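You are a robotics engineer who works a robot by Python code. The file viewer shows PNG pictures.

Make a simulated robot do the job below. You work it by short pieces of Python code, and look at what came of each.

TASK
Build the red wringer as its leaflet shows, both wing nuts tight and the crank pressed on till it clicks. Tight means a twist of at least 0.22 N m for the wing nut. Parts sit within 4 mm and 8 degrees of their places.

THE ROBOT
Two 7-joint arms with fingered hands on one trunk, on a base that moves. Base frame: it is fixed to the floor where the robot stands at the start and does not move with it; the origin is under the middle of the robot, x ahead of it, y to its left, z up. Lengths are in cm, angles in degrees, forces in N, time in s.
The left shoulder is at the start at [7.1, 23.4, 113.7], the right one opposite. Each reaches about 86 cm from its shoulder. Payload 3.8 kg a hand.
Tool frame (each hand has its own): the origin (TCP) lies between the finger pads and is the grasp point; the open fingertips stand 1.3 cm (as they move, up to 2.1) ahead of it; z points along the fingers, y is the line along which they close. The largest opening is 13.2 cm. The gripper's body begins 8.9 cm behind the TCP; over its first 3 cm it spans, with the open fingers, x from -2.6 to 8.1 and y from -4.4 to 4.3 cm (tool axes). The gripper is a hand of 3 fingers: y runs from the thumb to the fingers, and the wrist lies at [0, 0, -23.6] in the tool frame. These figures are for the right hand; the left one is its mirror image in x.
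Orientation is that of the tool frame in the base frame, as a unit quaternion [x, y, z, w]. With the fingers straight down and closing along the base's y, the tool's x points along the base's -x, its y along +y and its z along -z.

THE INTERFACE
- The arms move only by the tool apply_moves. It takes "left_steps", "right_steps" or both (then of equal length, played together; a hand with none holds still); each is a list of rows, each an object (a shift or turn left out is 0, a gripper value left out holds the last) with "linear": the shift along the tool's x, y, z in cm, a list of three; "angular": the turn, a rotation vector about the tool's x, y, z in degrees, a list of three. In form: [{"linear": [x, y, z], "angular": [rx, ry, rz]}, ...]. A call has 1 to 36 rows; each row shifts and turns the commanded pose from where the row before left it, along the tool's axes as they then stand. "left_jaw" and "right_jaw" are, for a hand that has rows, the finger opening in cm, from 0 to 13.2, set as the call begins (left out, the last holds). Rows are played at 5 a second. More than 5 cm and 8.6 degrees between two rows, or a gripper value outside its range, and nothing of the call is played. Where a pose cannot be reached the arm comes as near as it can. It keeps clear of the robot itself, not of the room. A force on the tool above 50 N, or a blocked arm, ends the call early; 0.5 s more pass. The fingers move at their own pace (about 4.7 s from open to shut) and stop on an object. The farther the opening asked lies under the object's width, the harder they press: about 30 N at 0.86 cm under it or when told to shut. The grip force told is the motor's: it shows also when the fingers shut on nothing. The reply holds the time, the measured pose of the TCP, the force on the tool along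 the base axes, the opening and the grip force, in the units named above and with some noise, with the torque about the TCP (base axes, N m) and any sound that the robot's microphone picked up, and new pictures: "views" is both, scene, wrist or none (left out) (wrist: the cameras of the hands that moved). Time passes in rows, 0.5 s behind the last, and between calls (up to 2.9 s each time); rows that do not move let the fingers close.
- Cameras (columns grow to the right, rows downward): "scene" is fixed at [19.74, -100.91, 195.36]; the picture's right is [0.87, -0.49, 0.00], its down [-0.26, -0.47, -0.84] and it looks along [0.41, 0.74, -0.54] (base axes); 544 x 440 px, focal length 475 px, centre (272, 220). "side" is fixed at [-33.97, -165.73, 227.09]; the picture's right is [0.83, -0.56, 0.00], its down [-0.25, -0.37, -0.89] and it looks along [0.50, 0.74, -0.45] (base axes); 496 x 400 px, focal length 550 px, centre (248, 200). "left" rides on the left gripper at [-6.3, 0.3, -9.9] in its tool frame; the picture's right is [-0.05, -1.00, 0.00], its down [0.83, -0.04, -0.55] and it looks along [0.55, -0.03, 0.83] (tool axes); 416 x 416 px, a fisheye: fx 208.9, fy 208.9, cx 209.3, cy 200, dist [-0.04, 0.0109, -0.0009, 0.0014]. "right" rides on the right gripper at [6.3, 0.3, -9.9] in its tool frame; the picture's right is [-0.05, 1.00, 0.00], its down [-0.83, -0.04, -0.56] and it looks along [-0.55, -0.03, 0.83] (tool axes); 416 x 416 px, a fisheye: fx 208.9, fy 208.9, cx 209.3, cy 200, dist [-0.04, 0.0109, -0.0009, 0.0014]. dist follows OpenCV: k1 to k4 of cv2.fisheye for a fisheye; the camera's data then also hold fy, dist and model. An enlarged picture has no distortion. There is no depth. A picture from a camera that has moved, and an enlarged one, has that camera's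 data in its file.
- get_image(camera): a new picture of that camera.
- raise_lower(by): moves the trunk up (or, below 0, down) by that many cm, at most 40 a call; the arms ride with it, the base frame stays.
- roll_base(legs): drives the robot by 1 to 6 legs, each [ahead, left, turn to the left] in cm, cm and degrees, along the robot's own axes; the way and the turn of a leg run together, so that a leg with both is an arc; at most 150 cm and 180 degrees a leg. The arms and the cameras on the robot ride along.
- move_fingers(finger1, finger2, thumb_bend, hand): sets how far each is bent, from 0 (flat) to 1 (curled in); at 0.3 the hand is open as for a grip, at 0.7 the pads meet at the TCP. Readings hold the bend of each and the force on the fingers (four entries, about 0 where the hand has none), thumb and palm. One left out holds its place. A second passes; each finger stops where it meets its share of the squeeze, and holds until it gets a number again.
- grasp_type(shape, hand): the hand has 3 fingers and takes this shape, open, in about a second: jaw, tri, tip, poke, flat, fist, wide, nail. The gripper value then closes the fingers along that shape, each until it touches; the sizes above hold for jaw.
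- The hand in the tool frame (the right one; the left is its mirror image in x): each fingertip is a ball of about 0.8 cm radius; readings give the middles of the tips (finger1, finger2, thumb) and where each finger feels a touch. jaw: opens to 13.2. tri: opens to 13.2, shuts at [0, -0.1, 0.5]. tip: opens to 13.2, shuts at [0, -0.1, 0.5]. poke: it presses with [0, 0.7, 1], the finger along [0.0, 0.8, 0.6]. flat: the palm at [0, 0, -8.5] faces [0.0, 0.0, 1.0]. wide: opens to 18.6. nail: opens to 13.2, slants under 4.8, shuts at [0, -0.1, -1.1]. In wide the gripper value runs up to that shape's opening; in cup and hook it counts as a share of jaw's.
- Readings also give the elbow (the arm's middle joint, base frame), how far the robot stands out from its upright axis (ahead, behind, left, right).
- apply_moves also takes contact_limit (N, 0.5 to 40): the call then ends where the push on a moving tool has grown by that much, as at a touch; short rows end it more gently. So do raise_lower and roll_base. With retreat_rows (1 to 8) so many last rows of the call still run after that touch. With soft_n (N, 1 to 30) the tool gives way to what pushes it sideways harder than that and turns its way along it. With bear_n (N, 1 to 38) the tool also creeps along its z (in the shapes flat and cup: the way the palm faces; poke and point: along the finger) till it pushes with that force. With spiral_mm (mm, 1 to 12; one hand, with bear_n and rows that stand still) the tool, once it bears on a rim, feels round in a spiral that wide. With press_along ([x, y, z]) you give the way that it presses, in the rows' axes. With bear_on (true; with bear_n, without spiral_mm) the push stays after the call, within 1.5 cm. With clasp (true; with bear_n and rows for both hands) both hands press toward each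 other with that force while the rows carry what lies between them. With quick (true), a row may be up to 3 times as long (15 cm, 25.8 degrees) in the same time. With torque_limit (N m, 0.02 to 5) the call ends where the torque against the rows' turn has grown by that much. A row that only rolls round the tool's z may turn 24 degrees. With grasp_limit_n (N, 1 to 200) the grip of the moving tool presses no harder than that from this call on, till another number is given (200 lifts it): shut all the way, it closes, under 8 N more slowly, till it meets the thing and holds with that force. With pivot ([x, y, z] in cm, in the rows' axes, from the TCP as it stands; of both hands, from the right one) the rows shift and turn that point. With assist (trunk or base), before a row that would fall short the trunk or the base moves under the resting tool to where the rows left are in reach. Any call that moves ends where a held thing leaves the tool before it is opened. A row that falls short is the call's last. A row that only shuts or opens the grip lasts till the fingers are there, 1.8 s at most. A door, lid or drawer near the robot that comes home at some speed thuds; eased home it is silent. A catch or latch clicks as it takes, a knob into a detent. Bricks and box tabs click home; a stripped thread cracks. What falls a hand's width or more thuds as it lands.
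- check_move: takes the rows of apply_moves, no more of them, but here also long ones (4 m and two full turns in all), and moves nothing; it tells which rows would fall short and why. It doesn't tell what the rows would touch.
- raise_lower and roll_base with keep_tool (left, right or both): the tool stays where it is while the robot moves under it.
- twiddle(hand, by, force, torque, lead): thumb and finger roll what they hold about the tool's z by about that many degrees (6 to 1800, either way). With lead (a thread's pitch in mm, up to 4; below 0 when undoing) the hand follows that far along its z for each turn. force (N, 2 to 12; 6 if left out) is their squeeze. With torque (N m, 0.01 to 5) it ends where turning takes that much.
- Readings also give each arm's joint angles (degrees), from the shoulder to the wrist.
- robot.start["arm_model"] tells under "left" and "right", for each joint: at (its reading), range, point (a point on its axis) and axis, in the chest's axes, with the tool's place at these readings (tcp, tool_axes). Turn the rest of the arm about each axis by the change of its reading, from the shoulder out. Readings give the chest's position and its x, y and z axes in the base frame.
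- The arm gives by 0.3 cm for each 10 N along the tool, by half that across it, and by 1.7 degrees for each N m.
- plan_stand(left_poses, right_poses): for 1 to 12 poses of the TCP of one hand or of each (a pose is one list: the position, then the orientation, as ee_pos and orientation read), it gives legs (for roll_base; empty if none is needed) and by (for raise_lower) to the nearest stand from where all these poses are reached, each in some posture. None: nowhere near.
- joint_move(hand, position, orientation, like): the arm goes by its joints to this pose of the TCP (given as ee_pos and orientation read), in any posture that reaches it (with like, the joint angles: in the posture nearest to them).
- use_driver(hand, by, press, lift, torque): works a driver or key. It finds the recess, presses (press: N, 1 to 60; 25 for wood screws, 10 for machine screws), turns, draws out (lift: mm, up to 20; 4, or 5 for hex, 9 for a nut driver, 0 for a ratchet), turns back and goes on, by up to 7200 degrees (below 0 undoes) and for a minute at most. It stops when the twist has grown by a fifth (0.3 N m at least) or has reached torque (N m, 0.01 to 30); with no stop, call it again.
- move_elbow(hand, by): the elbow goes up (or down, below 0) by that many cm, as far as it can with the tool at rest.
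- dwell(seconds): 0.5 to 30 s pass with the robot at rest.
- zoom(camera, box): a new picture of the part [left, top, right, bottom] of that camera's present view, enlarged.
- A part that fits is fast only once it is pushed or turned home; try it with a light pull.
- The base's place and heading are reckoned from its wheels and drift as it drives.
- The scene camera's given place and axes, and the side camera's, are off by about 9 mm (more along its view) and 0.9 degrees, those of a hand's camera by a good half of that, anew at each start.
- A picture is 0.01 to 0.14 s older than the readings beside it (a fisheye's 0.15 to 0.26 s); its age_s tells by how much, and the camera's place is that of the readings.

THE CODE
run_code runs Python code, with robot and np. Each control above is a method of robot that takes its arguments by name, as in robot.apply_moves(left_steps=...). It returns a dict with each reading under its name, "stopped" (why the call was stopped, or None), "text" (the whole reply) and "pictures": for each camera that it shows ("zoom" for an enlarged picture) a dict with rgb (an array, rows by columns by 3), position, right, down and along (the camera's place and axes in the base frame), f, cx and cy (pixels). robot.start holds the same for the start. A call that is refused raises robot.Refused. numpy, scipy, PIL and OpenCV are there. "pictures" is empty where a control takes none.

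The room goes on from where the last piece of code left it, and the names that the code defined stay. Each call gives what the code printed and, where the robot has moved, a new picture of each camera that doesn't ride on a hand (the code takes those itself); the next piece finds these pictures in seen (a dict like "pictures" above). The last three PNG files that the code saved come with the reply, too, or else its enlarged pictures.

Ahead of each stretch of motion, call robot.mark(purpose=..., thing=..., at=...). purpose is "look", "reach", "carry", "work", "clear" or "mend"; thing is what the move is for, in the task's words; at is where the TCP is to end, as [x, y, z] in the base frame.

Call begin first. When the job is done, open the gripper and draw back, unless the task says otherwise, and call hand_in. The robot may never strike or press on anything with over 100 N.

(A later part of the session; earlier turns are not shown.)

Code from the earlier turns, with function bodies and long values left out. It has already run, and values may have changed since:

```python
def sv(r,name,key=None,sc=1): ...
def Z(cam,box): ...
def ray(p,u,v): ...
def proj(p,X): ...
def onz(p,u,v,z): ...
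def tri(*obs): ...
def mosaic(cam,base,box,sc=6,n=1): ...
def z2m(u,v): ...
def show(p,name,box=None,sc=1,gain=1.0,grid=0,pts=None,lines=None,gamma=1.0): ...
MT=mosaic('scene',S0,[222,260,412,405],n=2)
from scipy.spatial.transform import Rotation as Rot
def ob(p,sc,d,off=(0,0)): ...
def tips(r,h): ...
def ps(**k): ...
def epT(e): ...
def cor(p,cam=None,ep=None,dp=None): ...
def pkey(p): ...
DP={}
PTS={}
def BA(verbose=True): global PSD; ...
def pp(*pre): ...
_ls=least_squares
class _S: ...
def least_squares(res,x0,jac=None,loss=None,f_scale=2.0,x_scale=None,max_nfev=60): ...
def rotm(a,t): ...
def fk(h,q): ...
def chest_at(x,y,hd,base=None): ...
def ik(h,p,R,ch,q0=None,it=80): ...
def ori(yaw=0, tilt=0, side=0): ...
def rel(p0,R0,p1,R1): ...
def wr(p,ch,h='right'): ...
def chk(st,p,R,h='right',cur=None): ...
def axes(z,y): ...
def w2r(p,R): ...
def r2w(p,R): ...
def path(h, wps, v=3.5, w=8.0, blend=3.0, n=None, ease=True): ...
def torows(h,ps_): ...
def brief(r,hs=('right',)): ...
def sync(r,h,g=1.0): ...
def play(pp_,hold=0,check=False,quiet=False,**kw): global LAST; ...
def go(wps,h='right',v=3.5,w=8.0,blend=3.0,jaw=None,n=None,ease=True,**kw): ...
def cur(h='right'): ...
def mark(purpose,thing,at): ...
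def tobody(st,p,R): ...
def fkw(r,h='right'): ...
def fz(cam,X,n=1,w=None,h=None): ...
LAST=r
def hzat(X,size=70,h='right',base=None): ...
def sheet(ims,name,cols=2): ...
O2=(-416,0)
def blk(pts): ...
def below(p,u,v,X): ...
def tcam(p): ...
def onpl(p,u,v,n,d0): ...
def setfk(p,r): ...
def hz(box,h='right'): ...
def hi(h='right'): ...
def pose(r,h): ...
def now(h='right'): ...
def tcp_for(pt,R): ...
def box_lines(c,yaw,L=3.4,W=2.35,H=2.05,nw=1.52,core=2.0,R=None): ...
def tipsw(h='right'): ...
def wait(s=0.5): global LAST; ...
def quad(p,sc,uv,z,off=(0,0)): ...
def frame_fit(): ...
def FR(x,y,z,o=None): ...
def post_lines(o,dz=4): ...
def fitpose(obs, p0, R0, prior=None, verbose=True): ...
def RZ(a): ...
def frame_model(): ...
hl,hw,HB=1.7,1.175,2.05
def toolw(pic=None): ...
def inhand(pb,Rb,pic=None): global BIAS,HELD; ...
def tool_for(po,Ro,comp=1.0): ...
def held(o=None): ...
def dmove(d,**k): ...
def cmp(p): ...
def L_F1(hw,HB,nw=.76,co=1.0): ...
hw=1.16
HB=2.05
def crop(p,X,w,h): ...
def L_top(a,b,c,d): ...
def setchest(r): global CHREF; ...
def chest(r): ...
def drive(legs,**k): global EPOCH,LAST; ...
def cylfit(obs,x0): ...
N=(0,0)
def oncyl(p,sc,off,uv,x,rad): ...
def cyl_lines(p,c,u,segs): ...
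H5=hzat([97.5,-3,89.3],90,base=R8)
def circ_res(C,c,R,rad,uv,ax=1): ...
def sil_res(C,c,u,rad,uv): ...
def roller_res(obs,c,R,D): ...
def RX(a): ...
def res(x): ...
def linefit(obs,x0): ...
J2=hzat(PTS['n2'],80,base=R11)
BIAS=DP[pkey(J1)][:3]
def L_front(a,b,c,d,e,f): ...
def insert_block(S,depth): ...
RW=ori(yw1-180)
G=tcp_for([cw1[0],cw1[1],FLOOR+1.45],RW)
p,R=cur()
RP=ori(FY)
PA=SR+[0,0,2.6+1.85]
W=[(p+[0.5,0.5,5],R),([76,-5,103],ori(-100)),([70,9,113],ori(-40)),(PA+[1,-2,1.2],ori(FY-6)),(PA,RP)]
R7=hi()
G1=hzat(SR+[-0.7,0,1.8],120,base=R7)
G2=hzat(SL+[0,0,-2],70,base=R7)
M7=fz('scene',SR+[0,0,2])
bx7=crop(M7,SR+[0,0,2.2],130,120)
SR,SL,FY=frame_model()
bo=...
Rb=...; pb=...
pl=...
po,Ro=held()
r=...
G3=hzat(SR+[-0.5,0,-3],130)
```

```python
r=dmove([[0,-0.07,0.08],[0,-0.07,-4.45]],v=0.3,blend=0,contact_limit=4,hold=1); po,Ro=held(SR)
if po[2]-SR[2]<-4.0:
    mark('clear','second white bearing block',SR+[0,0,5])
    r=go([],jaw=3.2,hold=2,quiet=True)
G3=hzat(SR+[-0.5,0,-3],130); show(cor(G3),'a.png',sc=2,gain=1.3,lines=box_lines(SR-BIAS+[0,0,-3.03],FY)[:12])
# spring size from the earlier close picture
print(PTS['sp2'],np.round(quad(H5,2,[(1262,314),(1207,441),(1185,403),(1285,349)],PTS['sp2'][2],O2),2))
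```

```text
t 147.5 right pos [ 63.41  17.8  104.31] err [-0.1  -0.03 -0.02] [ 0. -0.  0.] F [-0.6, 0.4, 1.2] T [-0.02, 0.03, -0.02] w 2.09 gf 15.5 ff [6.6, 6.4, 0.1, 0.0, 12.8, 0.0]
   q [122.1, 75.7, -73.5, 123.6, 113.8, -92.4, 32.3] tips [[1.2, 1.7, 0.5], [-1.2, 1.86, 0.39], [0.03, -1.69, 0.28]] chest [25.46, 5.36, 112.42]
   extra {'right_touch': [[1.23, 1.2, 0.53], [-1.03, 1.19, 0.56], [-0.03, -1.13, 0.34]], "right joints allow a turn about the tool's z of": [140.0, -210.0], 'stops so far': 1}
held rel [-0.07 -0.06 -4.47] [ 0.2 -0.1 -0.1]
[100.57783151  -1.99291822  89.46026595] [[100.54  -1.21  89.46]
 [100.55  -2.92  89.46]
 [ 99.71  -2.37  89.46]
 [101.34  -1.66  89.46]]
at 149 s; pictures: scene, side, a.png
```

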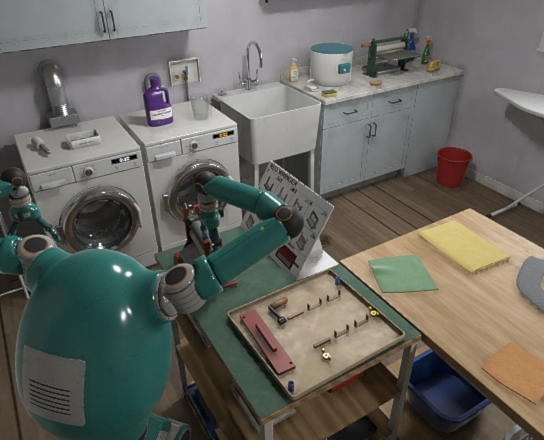

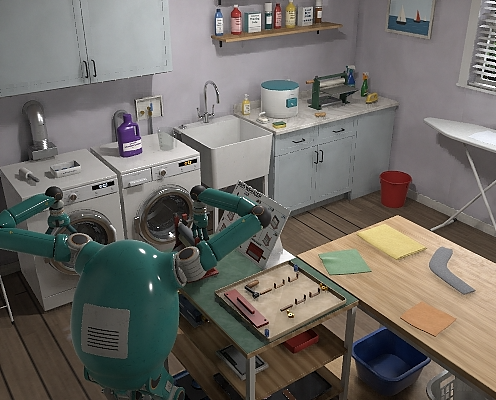

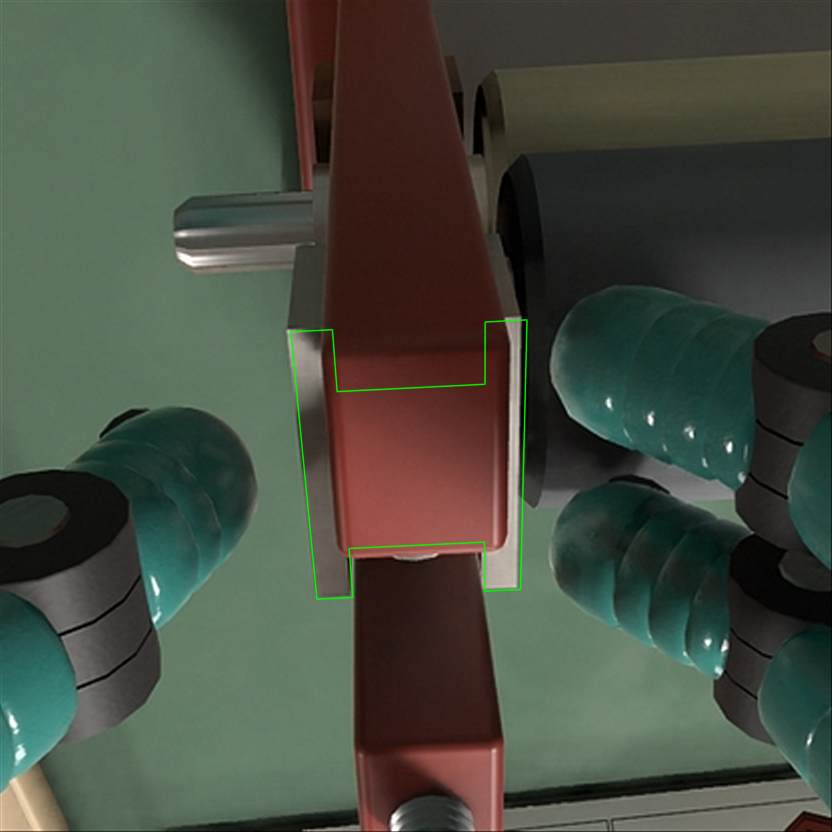

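```python
p,R=cur(); r=go([(p+[0,0,7],R)],quiet=True)
PIN=np.array([-0.6,-0.04,0.44]); RS=ori(5); S2=np.array([100.56,-2.04,88.95]); G=S2-RS.apply(PIN)
mark('reach','first spring',G)
W=[([70,11,112],ori(0)),([84,-2,104],RS),([98,-2.5,96],RS),(G+[0,0,3],RS)]
go(W+[(G,RS)],check=True,blend=4,v=4)
r=go(W,blend=4,v=4,hold=2,grasp_limit_n=9)
J1=hzat(S2,100); print(r['right_bend'])
def ring(c,rad,R=None,n=16):
    R=R or Rot.identity(); P=[np.array(c)+R.apply([rad*np.cos(t),rad*np.sin(t),0]) for t in np.linspace(0,2*np.pi,n+1)]; return list(zip(P,P[1:]))
show(cor(J1),'a.png',sc=2.5,lines=ring([100.56,-2.04,89.46],0.88)+ring([100.56,-2.04,86.8],0.88));
```

```text
{'right_steps': 15} every row is in reach
right fingertips at the last pose, as now bent (base frame): [[98.3, -1.4, 89.0], [100.7, -1.3, 89.0], [99.9, -6.2, 89.1]]
t 153.2 right pos [99.93 -2.05 92.42] err [-0.03  0.    0.03] [-0.2  0.2 -0. ] F [-0.1, -0.2, -0.4] T [-0.02, 0.01, -0.02] w 3.24 gf 0.1 ff [0.0, 0.1, 0.0, 0.0, 0.1, 0.0]
   q [98.0, 89.1, -85.2, 64.3, 105.7, -83.8, -56.0] tips [[1.2, 2.41, 0.45], [-1.16, 2.41, 0.5], [-0.01, -2.53, 0.38]] chest [25.42, 5.48, 112.51]
   extra {'left_mean force': [0.08, -0.2, 0.3], 'right_mean force': [0.59, -0.08, -0.16], "right joints allow a turn about the tool's z of": [230.0, -110.0], 'stops so far': 1}
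[0.61, 0.6, 0.6]
at 153 s; pictures: scene, side, a.png
```

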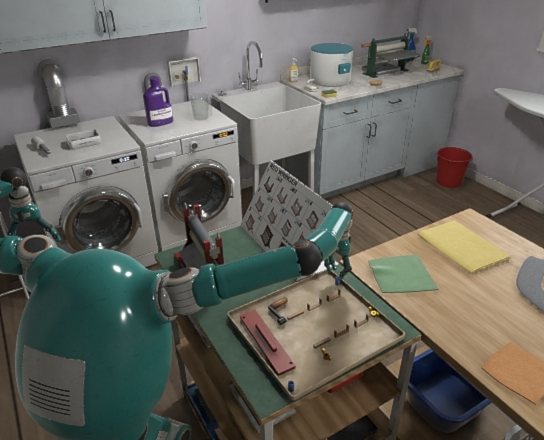

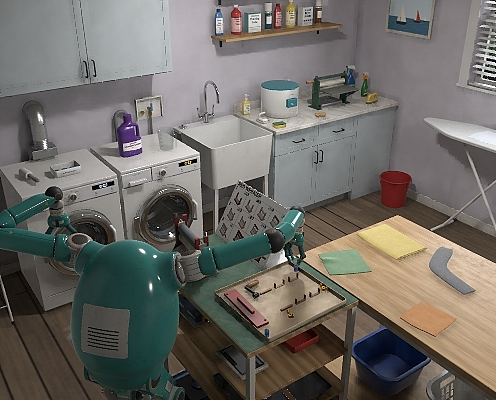

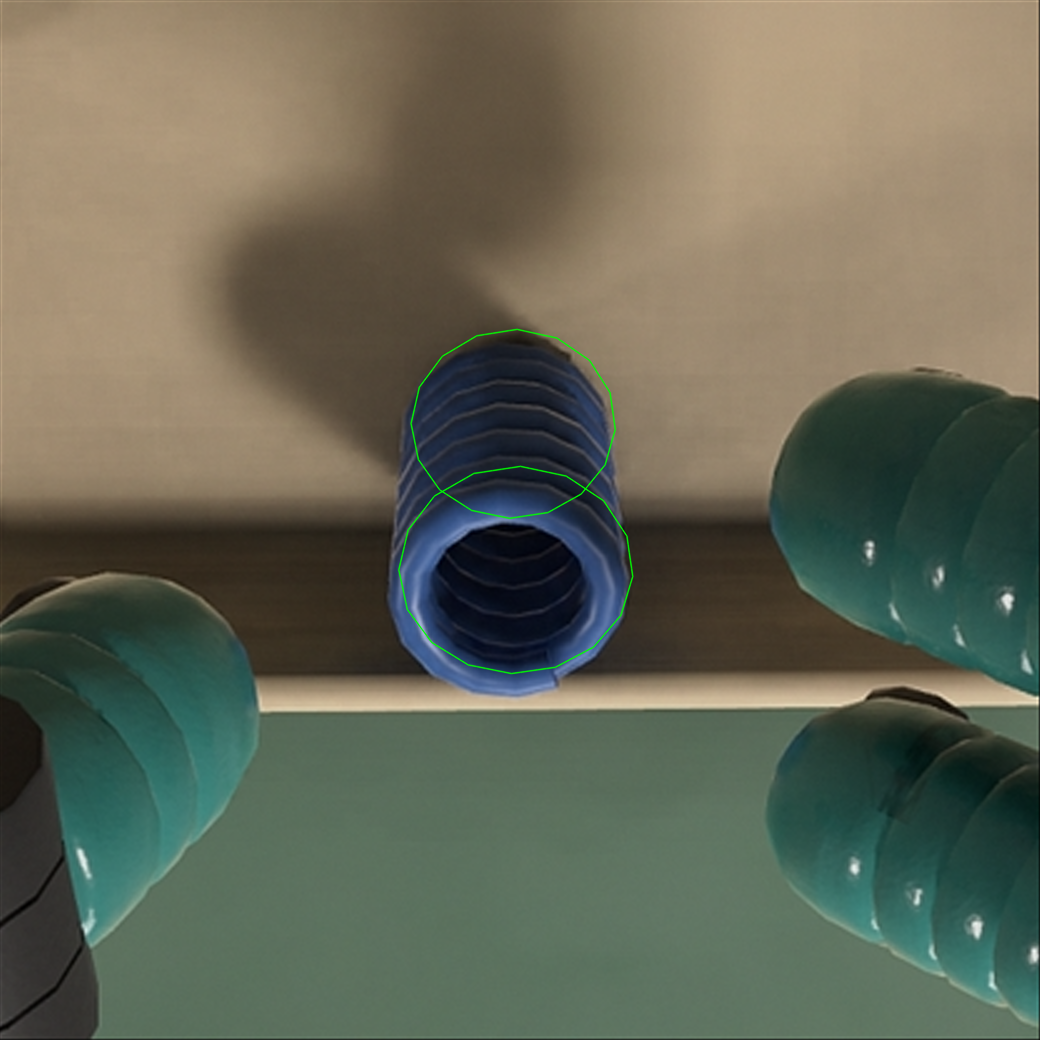

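```python
so=[(cor(J2),2,O2,[(1060,465),(1128,335),(1125,558),(1250,420)])] if False else []
so=[(cor(H5),2,O2,[(1105,412),(1240,320),(1115,487),(1235,432)]),(cor(J1),2.5,N,[(403,410),(388,585),(613,430),(629,575)]),(cor(MT),1.5,N,[(1019,160),(1015,215),(1067,160),(1063,220)])]
def res(x): return np.concatenate([sil_res(C,np.array([x[0],x[1],88]),np.array([0,0,1.]),x[2],np.array(L)/sc+off) for C,sc,off,L in so])
s=_ls(res,[100.56,-2,.88]); print(s.x.round(2),s.fun.round(1)); print([onz(cor(J1),509/2.5,591/2.5,z).round(2) for z in (89.3,89.5,89.6)])
Tc=tcam(J1)
def ballfit(C,uv,x0,rad=0.8):
    def res(x):
        o_=[]
        for q in uv:
            o,d=ray(C,*q); o_.append((np.linalg.norm(np.cross(x[:3]-o,d))-x[3])/0.02)
        return o_+[(x[2]-x0[2])/0.03,(x[3]-rad)/0.05]
    return _ls(res,[*x0,rad]).x.round(2)
print(ballfit(Tc,np.array([(110,572),(200,600),(250,670),(258,730)])/2.5,[0,-2.5,.39]),ballfit(Tc,np.array([(766,810),(790,745),(860,700),(800,885)])/2.5,[-1.2,2.4,.49]),ballfit(Tc,np.array([(770,500),(800,420),(870,373),(797,580)])/2.5,[1.2,2.4,.49]))
```

```text
[100.55  -2.09   0.9 ] [-1.4  0.2 -0.8 -0.7  0.2 -0.2  0.1 -0.2  0.7  0.4 -0.   1. ]
[array([100.81,  -2.08,  89.3 ]), array([100.7 ,  -2.08,  89.5 ]), array([100.64,  -2.09,  89.6 ])]
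[-0.08 -2.54  0.39  0.85] [-1.22  2.34  0.49  0.75] [1.06 2.35 0.49 0.79]
at 153 s; pictures: none, as the robot has not moved
```

```python
PIN=np.array([-0.67,-0.08,0.44]); S2=np.array([100.61,-2.09,88.93]); G=S2-RS.apply(PIN)
r=go([(cmp(G+[0,0,1.8]),RS),(cmp(G),RS)],v=0.6,blend=0.3,contact_limit=4,quiet=True); assert not r['stopped']
def fingers(**k):
    global LAST
    r=robot.move_fingers(hand='right',**k); LAST=r; brief(r); print(r['right_bend']); return r
r=fingers(finger2=0.7,thumb_bend=0.7)
J1=hz([150,140,280,270]); M9=fz('scene',S2); sheet([show(J1,None,sc=2,gain=1.3),show(M9,None,box=[130,80,390,340],sc=3.2,gain=1.3)],'a.png')
```

```text
t 156.2 right pos [99.9  -2.15 89.38] err [-0.07 -0.08  0.05] [-0.3  0.3 -0. ] F [-0.6, -0.5, 0.2] T [-0.01, 0.02, 0.0] w 2.25 gf 2.8 ff [0.0, 2.8, 0.1, 0.1, 3.0, 0.1]
   q [94.3, 88.3, -85.2, 64.7, 106.1, -80.0, -56.0] tips [[1.2, 2.41, 0.45], [-1.2, 1.74, 0.67], [0.03, -1.15, 0.46]] chest [25.43, 5.49, 112.5]
   extra {'left_mean force': [0.22, 0.0, 0.19], 'right_mean force': [0.15, 0.19, -0.09], 'right_touch': [None, [-1.11, 1.12, 0.66], [-0.35, -0.64, 0.44]], 'stops so far': 1}
[0.61, 0.64, 0.69]
at 156 s; pictures: scene, side, a.png
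```

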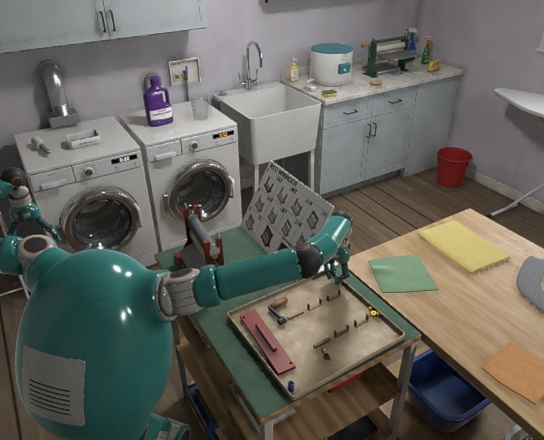

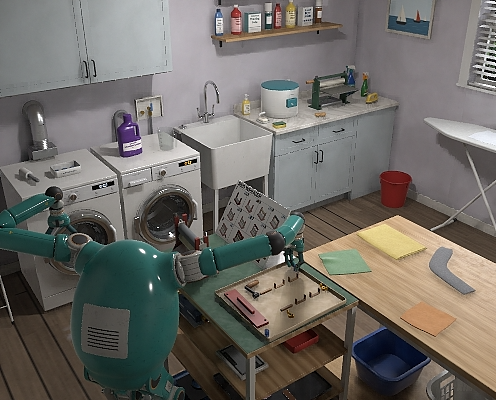

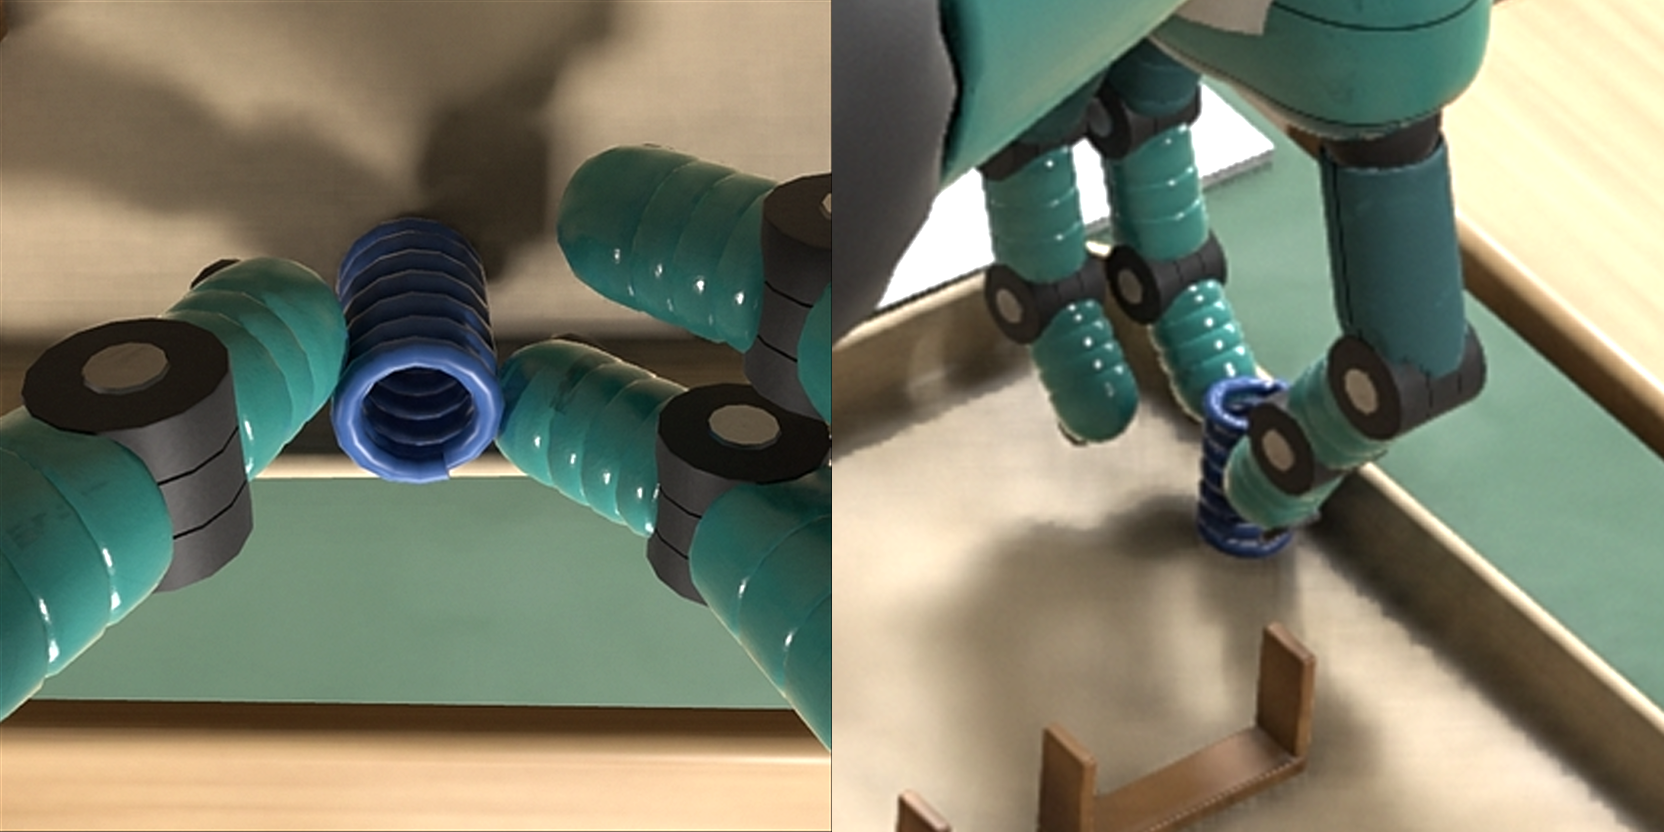

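```python
mark('carry','first spring',SL-[0,0,0.3])
p,R=cur(); r=go([(p+[0,0,2.5],R),(p+[-1,0,4],R)],v=0.8,hold=1)
J1=hz([170,150,270,250]); M9=fz('scene',now()[0]); bx=crop(M9,now()[0]+[0.7,0,-1],110,110); sheet([show(J1,None,sc=2,gain=1.3),show(M9,None,box=bx,sc=7.5,gain=1.3)],'a.png')
```

```text
t 157.9 right pos [98.89 -2.09 93.38] err [-0.08 -0.02  0.04] [-0.2  0.2  0.1] F [0.0, 0.8, -0.2] T [-0.02, 0.03, -0.01] w 1.85 gf 4.7 ff [0.1, 5.1, 0.0, 0.1, 5.4, 0.0]
   q [97.7, 91.2, -83.1, 68.3, 104.8, -84.9, -53.8] tips [[1.2, 2.41, 0.45], [-1.17, 2.0, 0.73], [0.0, -0.82, 0.4]] chest [25.43, 5.48, 112.5]
   extra {'right_touch': [None, [-1.05, 1.38, 0.6], [-0.26, -0.11, 0.51]], "right joints allow a turn about the tool's z of": [220.0, -110.0], 'stops so far': 1}
box [216, 168, 326, 278]
at 158 s; pictures: scene, side, a.png
```

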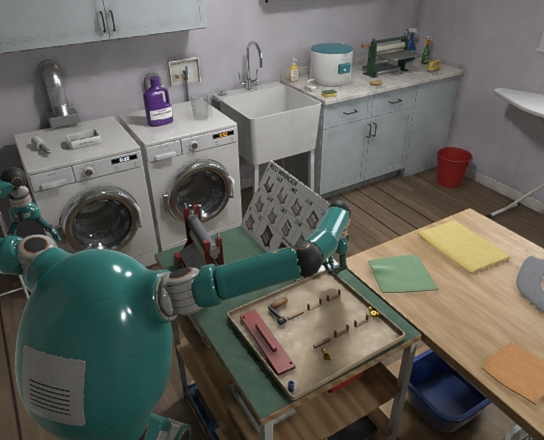

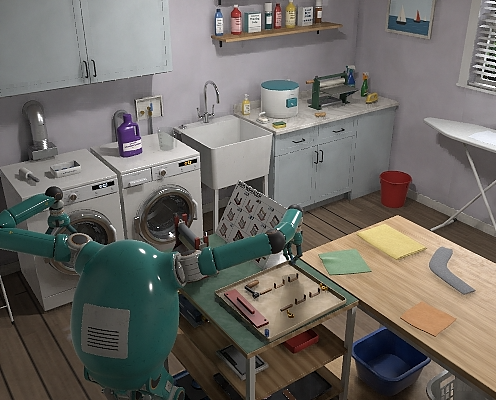

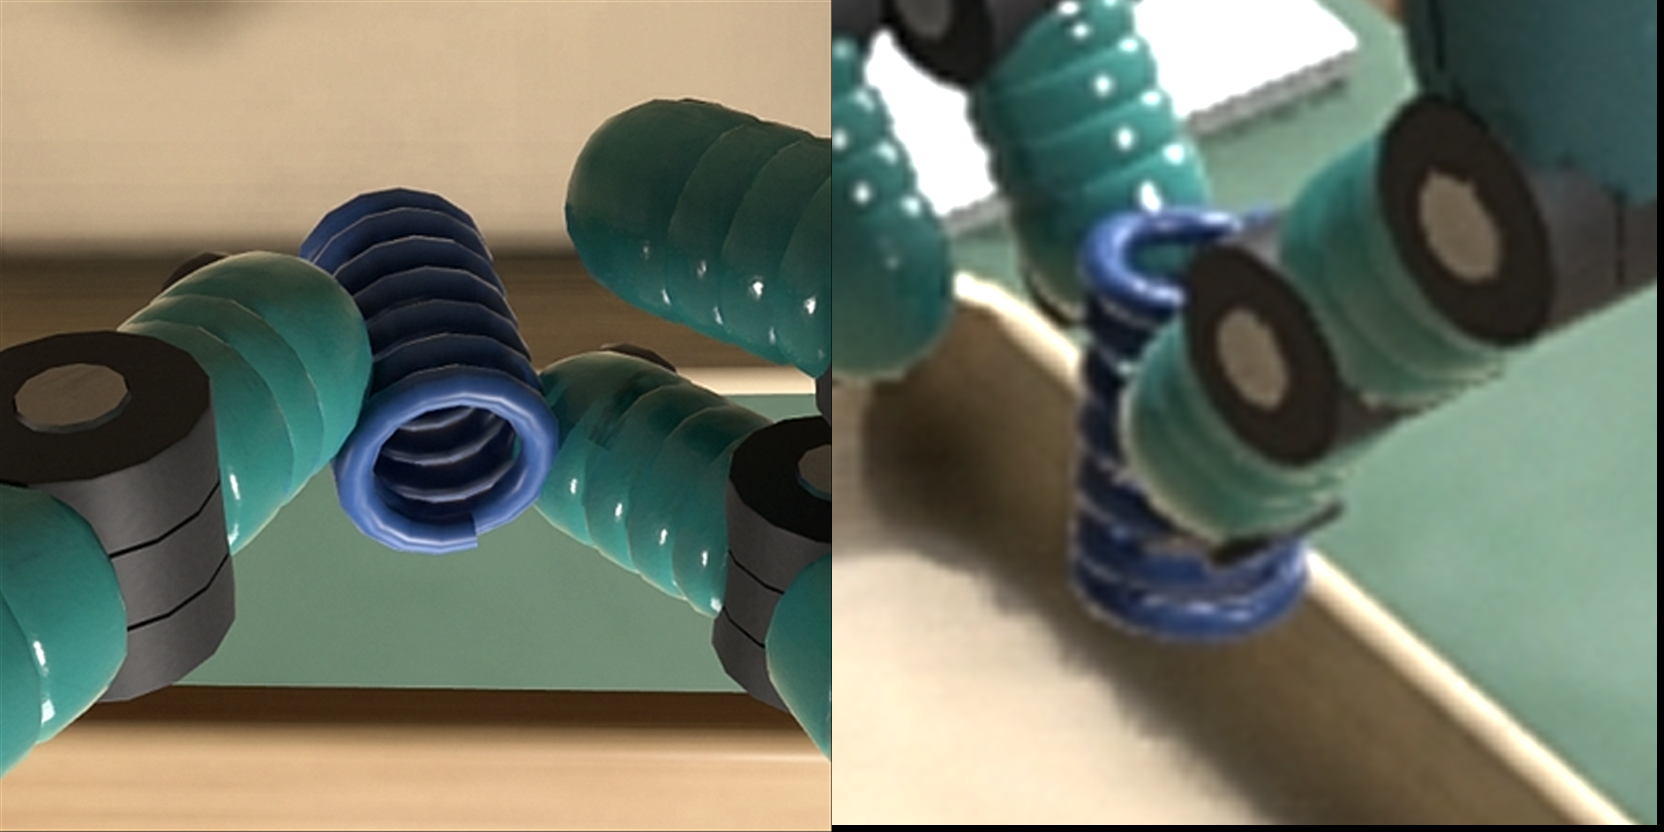

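```python
SH=2.95; SRAD=0.9
def spring_fit(obs,p0):
    def res(x):
        R=Rot.from_rotvec(np.radians([x[3],x[4],0])); c=x[:3]; u=R.apply([0,0,1]); o=[]
        for C,sc,off,d in obs:
            for k,L in d.items():
                uv=np.array(L)/sc+off
                if k=='sil': o.append(sil_res(C,c,u,SRAD,uv))
                else: o.append(0.4*circ_res(C,c+u*(SH-0.15 if k=='top' else 0.15),R,SRAD,uv,ax=2))
        return np.concatenate(o)
    s=_ls(res,[*p0,0,0]); print(s.x.round(2),s.fun.round(1),np.sqrt(np.diag(np.linalg.inv(s.jac.T@s.jac))).round(2))
    return s.x[:3],Rot.from_rotvec(np.radians([s.x[3],s.x[4],0]))
so=[(cor(J1),2,N,dict(sil=[(302,250),(478,225),(556,430)],top=[(335,480),(410,551),(520,510),(460,368),(380,392)],bot=[(330,213),(395,188),(450,200)])),
 (cor(M9),7.5,(bx[0]-832/7.5,bx[1]),dict(sil=[(1080,262),(1070,560),(1308,565)],bot=[(1100,615),(1190,642),(1280,612)],top=[(1110,220),(1160,208)]))]
pb,Rb=spring_fit(so,now()[0]+[0.7,0.3,-2.7])
def post_clear(S,p,R):
    out=[]
    for t in LAST['right_fingertips']:
        q=RZ(-FY).apply(p+R.apply(t)-S); dx=max(1.08-abs(q[0]),abs(q[0])-3,0); out.append(round(float(np.linalg.norm([dx,max(abs(q[1])-.69,0),max(q[2],0)])-0.8),2))
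    return out
for yw in (0,4,8,12):
    inhand(pb,Rb*RZ(5-yw)); p,R=tool_for(SL+[0,0,-3.0],RZ(FY),comp=0); print(yw,post_clear(SL,p,R),R.apply([0,0,1]).round(2))
```

```text
[99.48 -1.73 90.54 -6.17  3.45] [-3.3 -3.8 -0.3 -0.6  1.3 -0.5 -0.6 -0.8  1.   0.6 -0.1  1.6  0.6 -0.5  1.   1.   0.1  0.5  0.1] [0.04 0.02 0.06 0.49 0.91]
held [-0.63  0.32  2.84] bias [0. 0. 0.]
0 [0.36, 0.24, -0.06] [ 0.07  0.09 -0.99]
held [-0.63  0.32  2.84] bias [0. 0. 0.]
4 [0.21, 0.32, 0.03] [ 0.07  0.1  -0.99]
held [-0.63  0.32  2.84] bias [0. 0. 0.]
8 [0.06, 0.41, 0.12] [ 0.06  0.1  -0.99]
held [-0.63  0.32  2.84] bias [0. 0. 0.]
12 [-0.1, 0.5, 0.21] [ 0.05  0.11 -0.99]
at 158 s; pictures: none, as the robot has not moved
```

```python
r=fingers(finger1=0.52); assert r['right_finger forces'][1]>2
inhand(pb,Rb*RZ(5-14)); PA,RP=tool_for(SL+[0,0,1.0],RZ(FY),comp=0)
p,R=cur()
W=[([92,-3,101],R),([80,4,110],R),([71,26,114],RP),(PA+[0.5,-2,2.6],RP),(PA+[0,0,1],RP),(PA,RP)]
go(W,check=True,blend=3,v=3.5)
r=go(W,blend=3,v=3.5,hold=2)
R7=hi(); G1=hzat(SL+[-0.7,0,1.5],120,base=R7); G2=hzat(SR+[0,0,-2],70,base=R7); M7=fz('scene',SL+[0,0,2])
show(cor(G1),'a.png',sc=2.5,gain=1.5); show(G2,'b.png',sc=2,gain=1.4)
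bx7=crop(M7,SL+[0,0,1.0],130,140); show(M7,'c.png',box=bx7,sc=7,gain=1.6);
```

```text
t 159.2 right pos [98.87 -2.06 93.3 ] err [-0.09  0.01 -0.04] [-0.3  0.3  0. ] F [0.5, 0.7, 0.5] T [0.03, -0.01, 0.0] w 3.41 gf 3.1 ff [0.1, 2.9, 0.0, 0.0, 3.2, 0.0]
   q [97.7, 91.1, -83.2, 68.2, 104.9, -84.9, -53.8] tips [[1.21, 3.7, 0.53], [-1.11, 1.7, 0.8], [0.03, -1.02, 0.53]] chest [25.44, 5.49, 112.5]
   extra {'left_mean force': [-0.13, -0.1, 0.03], 'right_mean force': [-0.17, 0.16, -0.24], 'right_touch': [None, [-1.16, 1.25, 0.71], [-0.37, -0.5, 0.57]], 'stops so far': 1}
[0.52, 0.63, 0.7]
held [-0.65  0.29  2.76] bias [0. 0. 0.]
{'right_steps': 21} every row is in reach
right fingertips at the last pose, as now bent (base frame): [[63.1, 42.6, 110.0], [65.8, 41.2, 109.8], [65.0, 38.1, 109.8]]
t 163.9 right pos [ 64.43  40.12 110.26] err [ 0.02 -0.   -0.19] [-0.2  0.4 -0. ] F [-0.6, -0.3, 0.0] T [-0.02, 0.01, -0.01] w 3.17 gf 5.2 ff [0.0, 4.9, 0.0, 0.0, 5.0, 0.0]
   q [128.8, 40.0, -74.4, 72.5, 105.4, -97.3, 5.5] tips [[1.21, 3.7, 0.53], [-1.23, 1.99, 0.78], [0.0, -0.81, 0.33]] chest [25.43, 5.47, 112.53]
   extra {'left_mean force': [0.08, 0.32, 0.28], 'right_mean force': [0.38, 0.08, -0.74], 'right_touch': [None, [-1.1, 1.43, 0.68], [-0.4, -0.28, 0.49]], "right joints allow a turn about the tool's z of": [170.0, -180.0], 'stops so far': 1}
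box [198, 154, 328, 294]
at 164 s; pictures: scene, side, a.png, b.png, c.png
```

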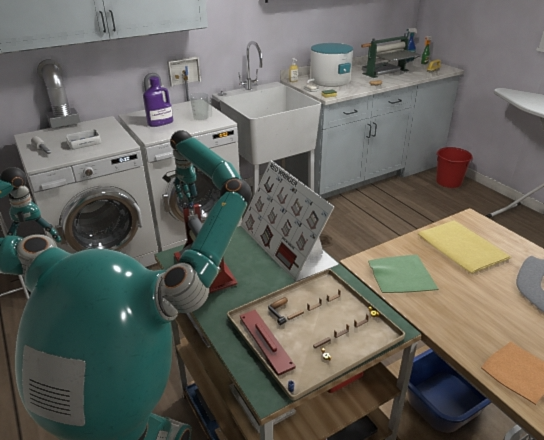

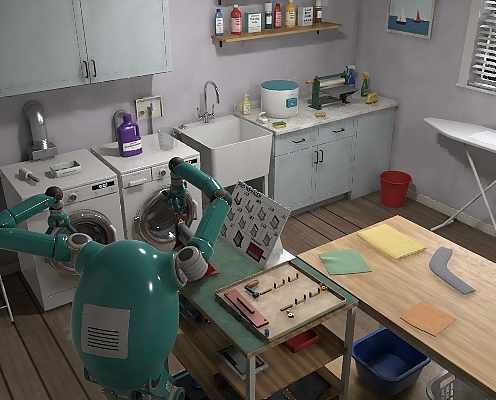

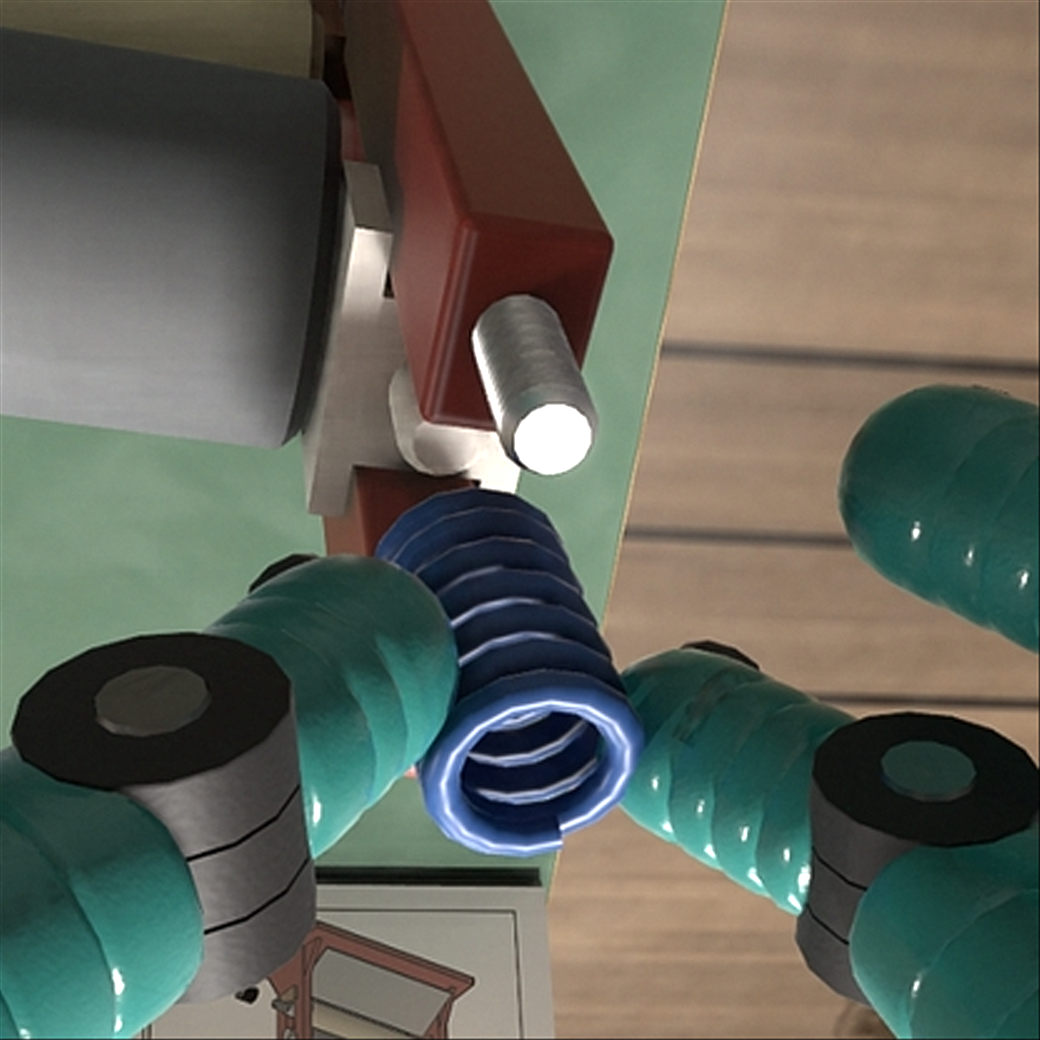

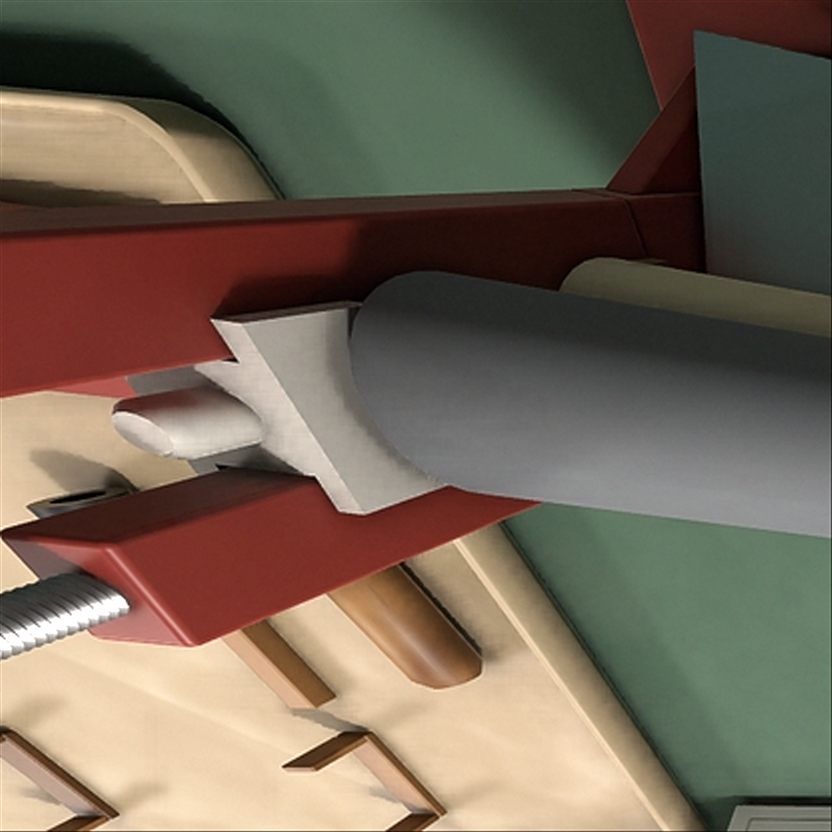

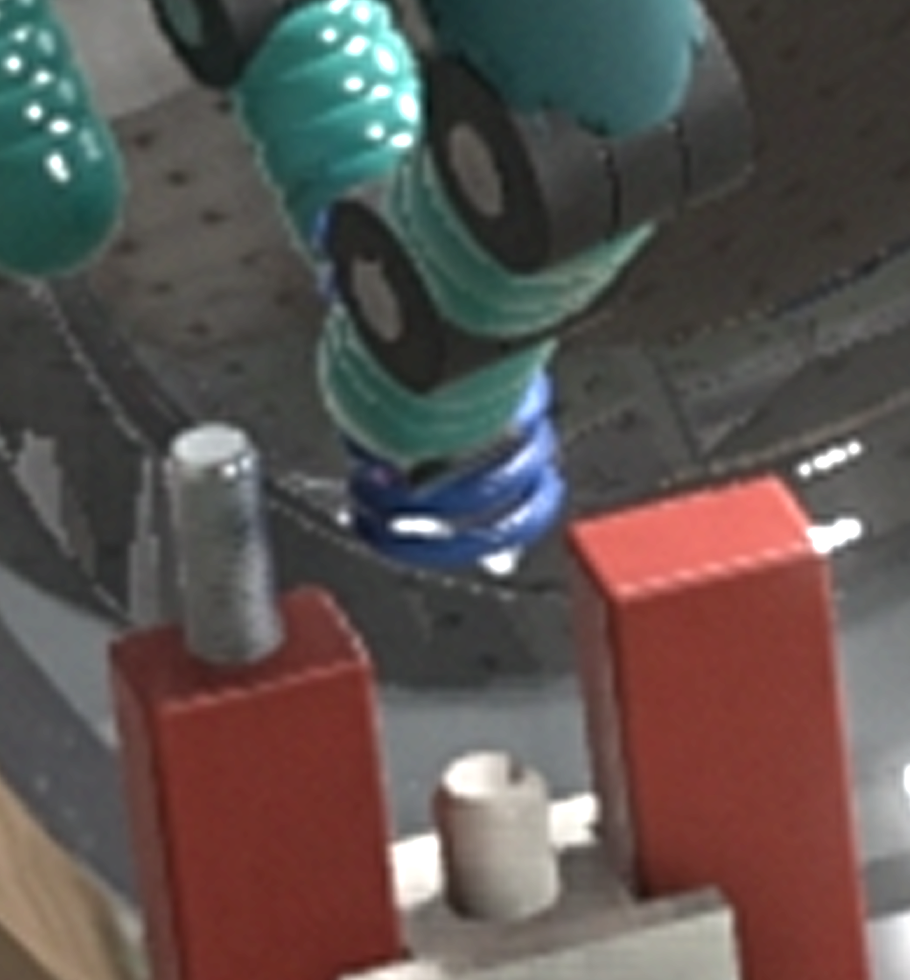

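```python
ob(G1,2.5,dict(pL1a=(463,213),pL1c=(616,233),pL1b=(421,424),st1=(552,438))); ob(G2,2,dict(pl4=(695,30)))
BA(False); SR,SL,FY=frame_model(); MID=(SR+SL)/2; print(DP[pkey(G1)].round(2))
SRAD=0.88
so=[(cor(G1),2.5,N,dict(sil=[(378,548),(560,545),(643,735),(420,780)],top=[(425,800),(500,855),(600,818),(540,670),(465,692)],bot=[(410,512),(475,489),(530,500)])),
 (cor(M7),7,bx7[:2],dict(sil=[(349,500),(567,490),(550,380),(315,240)],bot=[(380,552),(450,570),(535,545)]))]
pb,Rb=spring_fit(so,SL+[0,0,1]); print(RZ(-FY).apply(pb-SL).round(2))
pl,Rl=fitpose([(cor(G1),2.5,N,[((-hl,-hw,HB),354,226),((hl,-hw,HB),308,513),((-hl,-hw,0),343,159)]),(cor(M7),7,bx7[:2],[((0,0,HB+1.2),480,776),((hl,-hw,HB),733,903)])],SL+[0,0,-5.1],RZ(FY),prior=[.1,.1,1,1,1,1]); PEG=pl+Rl.apply([0,0,HB+0.8]); print('peg',RZ(-FY).apply(PEG-SL).round(2))
pr_,Rr_=fitpose([(cor(G2),2,N,[((-hl,hw,HB),241,322),((hl,hw,HB),364,515),((0,0,HB+1.2),140,433)])],SR+[0,0,-5.1],RZ(FY),prior=[.1,.05,1,1,1,1]); print('right white',RZ(-FY).apply(pr_-SR).round(2))
```

```text
frame [63.53 17.9  -4.    1.08  3.    0.68 22.97] rms 0.014
[-0.02  0.02  0.   -0.01  0.01  0.  ]
[ 65.14  40.78 107.49  -1.87   0.29] [-2.4 -2.9  0.7 -0.1  0.3  2.   0.6 -0.4 -0.   1.5  1.   0.6  1.   0.9  0.3  1.   0.2  0.7  0.4] [0.03 0.02 0.05 0.52 0.88]
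[ 0.01 -0.03  0.71]
fit rms 0.55 max 1.0 sd [0.03 0.02 0.04 0.65 0.59 0.46]
peg [-0.05 -0.03 -2.18]
fit rms 0.42 max 0.6 sd [0.04 0.05 0.06 0.93 0.65 0.62]
right white [-0.01  0.02 -5.09]
at 164 s; pictures: none, as the robot has not moved
```

```python
inhand(pb,Rb*RZ(FY),G1); PG=np.array([PEG[0],PEG[1],SL[2]])
print(post_clear(SL,*tool_for(PG+[0,0,-3.0],RZ(FY),comp=0)))
r=go([tool_for(PG+[0,0,0.4],RZ(FY)),tool_for(PG+[0,0,-1.4],RZ(FY))],v=0.5,blend=0.2,contact_limit=3,quiet=True); held(PG)
if not r['stopped']:
    r=go([tool_for(PG+[0,0,-1.55],RZ(FY),comp=0.8),tool_for(PG+[0,0,-2.95],RZ(FY),comp=0.8)],v=0.25,blend=0,contact_limit=2.5,hold=2); held(PG)
G3=hzat(SL+[-0.7,0,-0.5],120); M7=fz('scene',SL+[0,0,2]); D7=fz('side',SL+[0,0,2])
sheet([show(G3,None,sc=2,gain=1.5),show(M7,None,box=crop(M7,SL+[0,0,-1.0],120,120),sc=7,gain=1.6)],'a.png')
```

```text
held [-0.68  0.24  2.85] bias [-0.02  0.02  0.  ]
[1.03, 0.54, 0.23]
held rel [-0.08  0.   -1.38] [-0.  -0.3  0.1]
t 167.7 right pos [ 64.29  40.03 106.48] err [-0.13 -0.   -0.23] [-0.3 -0.1  0.2] F [-0.6, -0.3, 0.8] T [0.02, 0.0, 0.0] w 3.17 gf 5.0 ff [0.0, 4.8, 0.0, 0.0, 4.9, 0.0]
   q [125.8, 42.3, -76.2, 79.8, 103.4, -91.3, 8.7] tips [[1.21, 3.7, 0.53], [-1.23, 1.99, 0.78], [0.0, -0.81, 0.33]] chest [25.44, 5.49, 112.5]
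   extra {'left_mean force': [-0.17, 0.09, -0.22], 'right_mean force': [-0.16, -0.03, -0.54], 'right_touch': [None, [-1.1, 1.42, 0.69], [-0.38, -0.19, 0.55]], "right joints allow a turn about the tool's z of": [170.0, -180.0], 'stops so far': 1}
held rel [-0.06 -0.02 -3.04] [-0.1 -0.2  0.1]
box [206, 193, 326, 313]
at 168 s; pictures: scene, side, a.png
```

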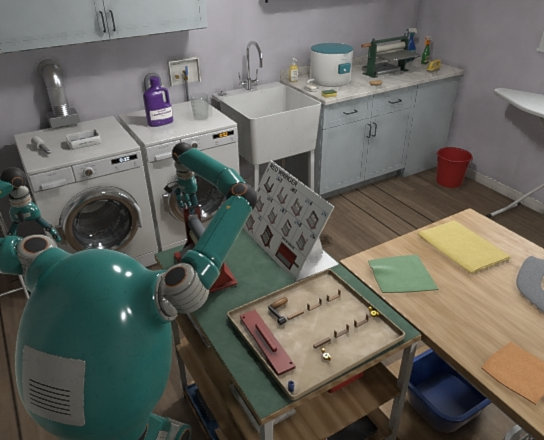

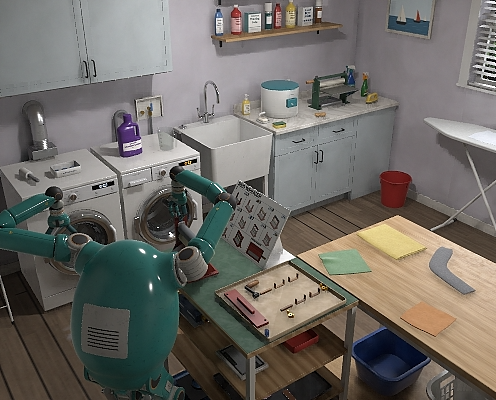

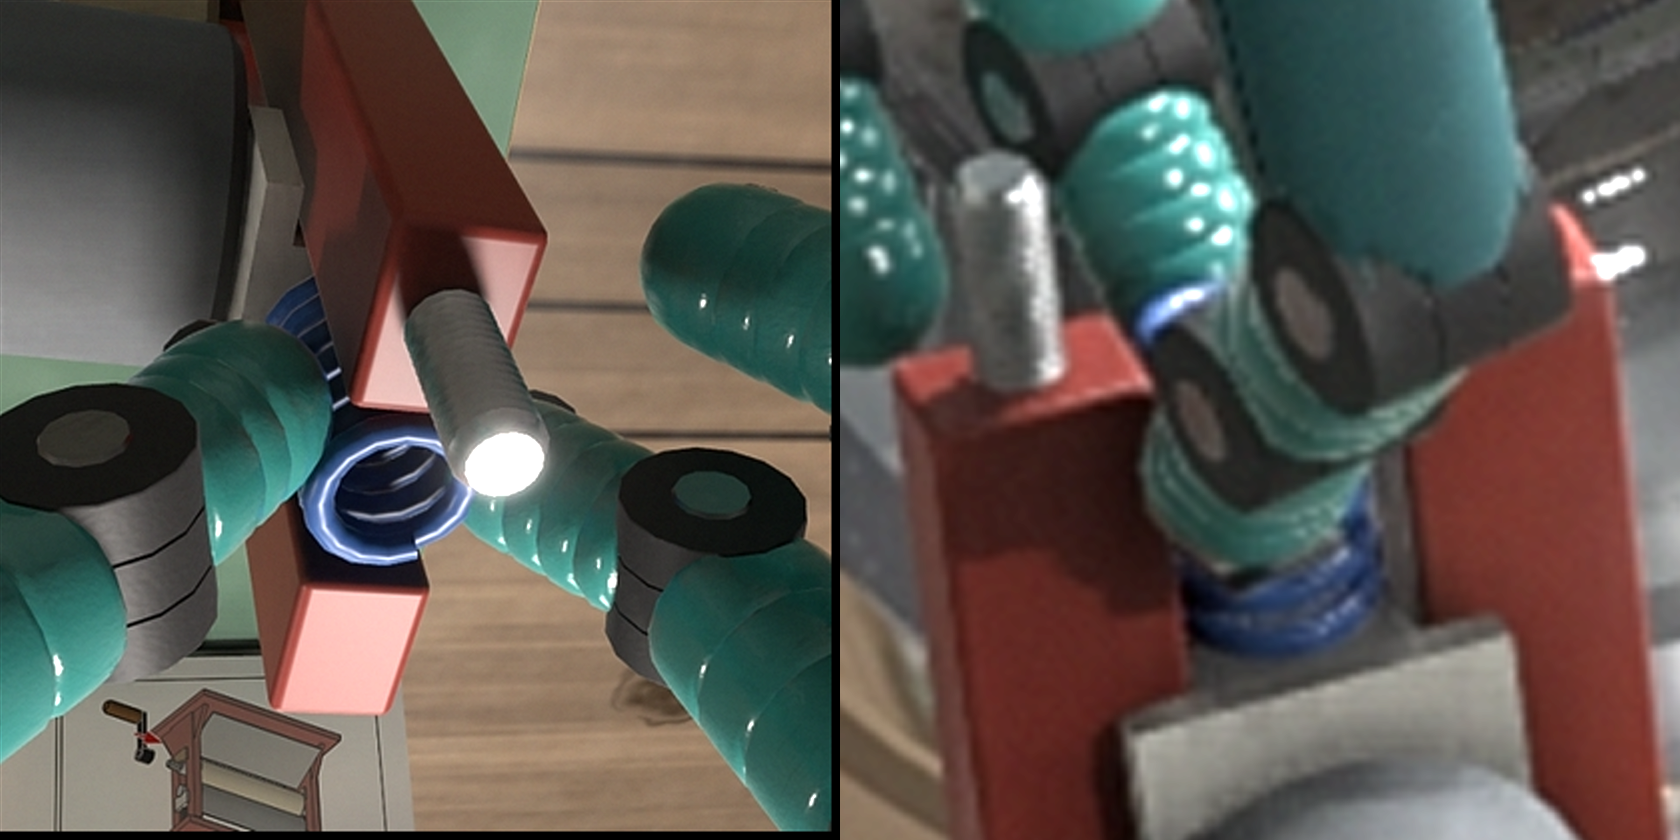

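```python
mark('clear','first spring',SL+[1,-2,7])
r=go([],jaw=5.0,hold=1,quiet=True)
p,R=cur(); r=go([(p+[0,0,4.5],R),(p+[1.5,-2,7],ori(5))],blend=2,v=2,hold=1)
M7=fz('scene',SL+[0,0,0]); show(cor(M7),'a.png',box=crop(M7,SL+[0,0,-1.0],140,140),sc=6,gain=1.6,lines=post_lines(SL))
print('front rim',np.round(quad(MT,1.5,[(560,1155),(605,1213),(632,1210),(700,1190),(800,1135)],88.25),2))
for yw in (-10,-30):
  for n,p,R in [('s1',[64,-31.2,89.4],ori(yw)),('s1up',[65,-30,95],ori(yw))]: print(n,yw,chk((23.85,3.6,14),*w2r(p,R),cur=LAST)[:150])
for n,p,R in [('bar',[66.2,-12.6,89],ori(-91)),('barup',[67,-8,100],ori(-91)),('mid',[64.3,29.4,114],ori(-94)),('stR',[65.6,17.7,112],ori(0))]: print(n,chk((23.85,3.6,14),*w2r(p,R),cur=LAST)[:150])
```

```text
t 170.8 right pos [ 65.73  38.05 113.6 ] err [-0.18  0.02 -0.11] [-0.2  0.   0.1] F [0.2, -0.7, 0.4] T [0.03, 0.01, 0.01] w 5.02 gf 0.1 ff [0.0, 0.1, 0.0, 0.1, 0.0, 0.0]
   q [131.9, 38.4, -74.6, 62.7, 109.4, -106.7, 4.4] tips [[1.29, 3.36, 0.51], [-1.15, 3.27, 0.58], [-0.03, -3.36, 0.38]] chest [25.43, 5.49, 112.5]
   extra {"right joints allow a turn about the tool's z of": [190.0, -170.0], 'stops so far': 1}
box [196, 159, 336, 299]
front rim [[ 61.61 -31.04  88.25]
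 [ 61.71 -33.46  88.25]
 [ 62.46 -33.77  88.25]
 [ 64.58 -34.19  88.25]
 [ 68.23 -34.04  88.25]]
s1 -10 every row is in reach
s1up -10 every row is in reach
s1 -30 every row is in reach
s1up -30 every row is in reach
bar every row is in reach
barup every row is in reach
mid every row is in reach
stR every row is in reach
at 171 s; pictures: scene, side, a.png
```

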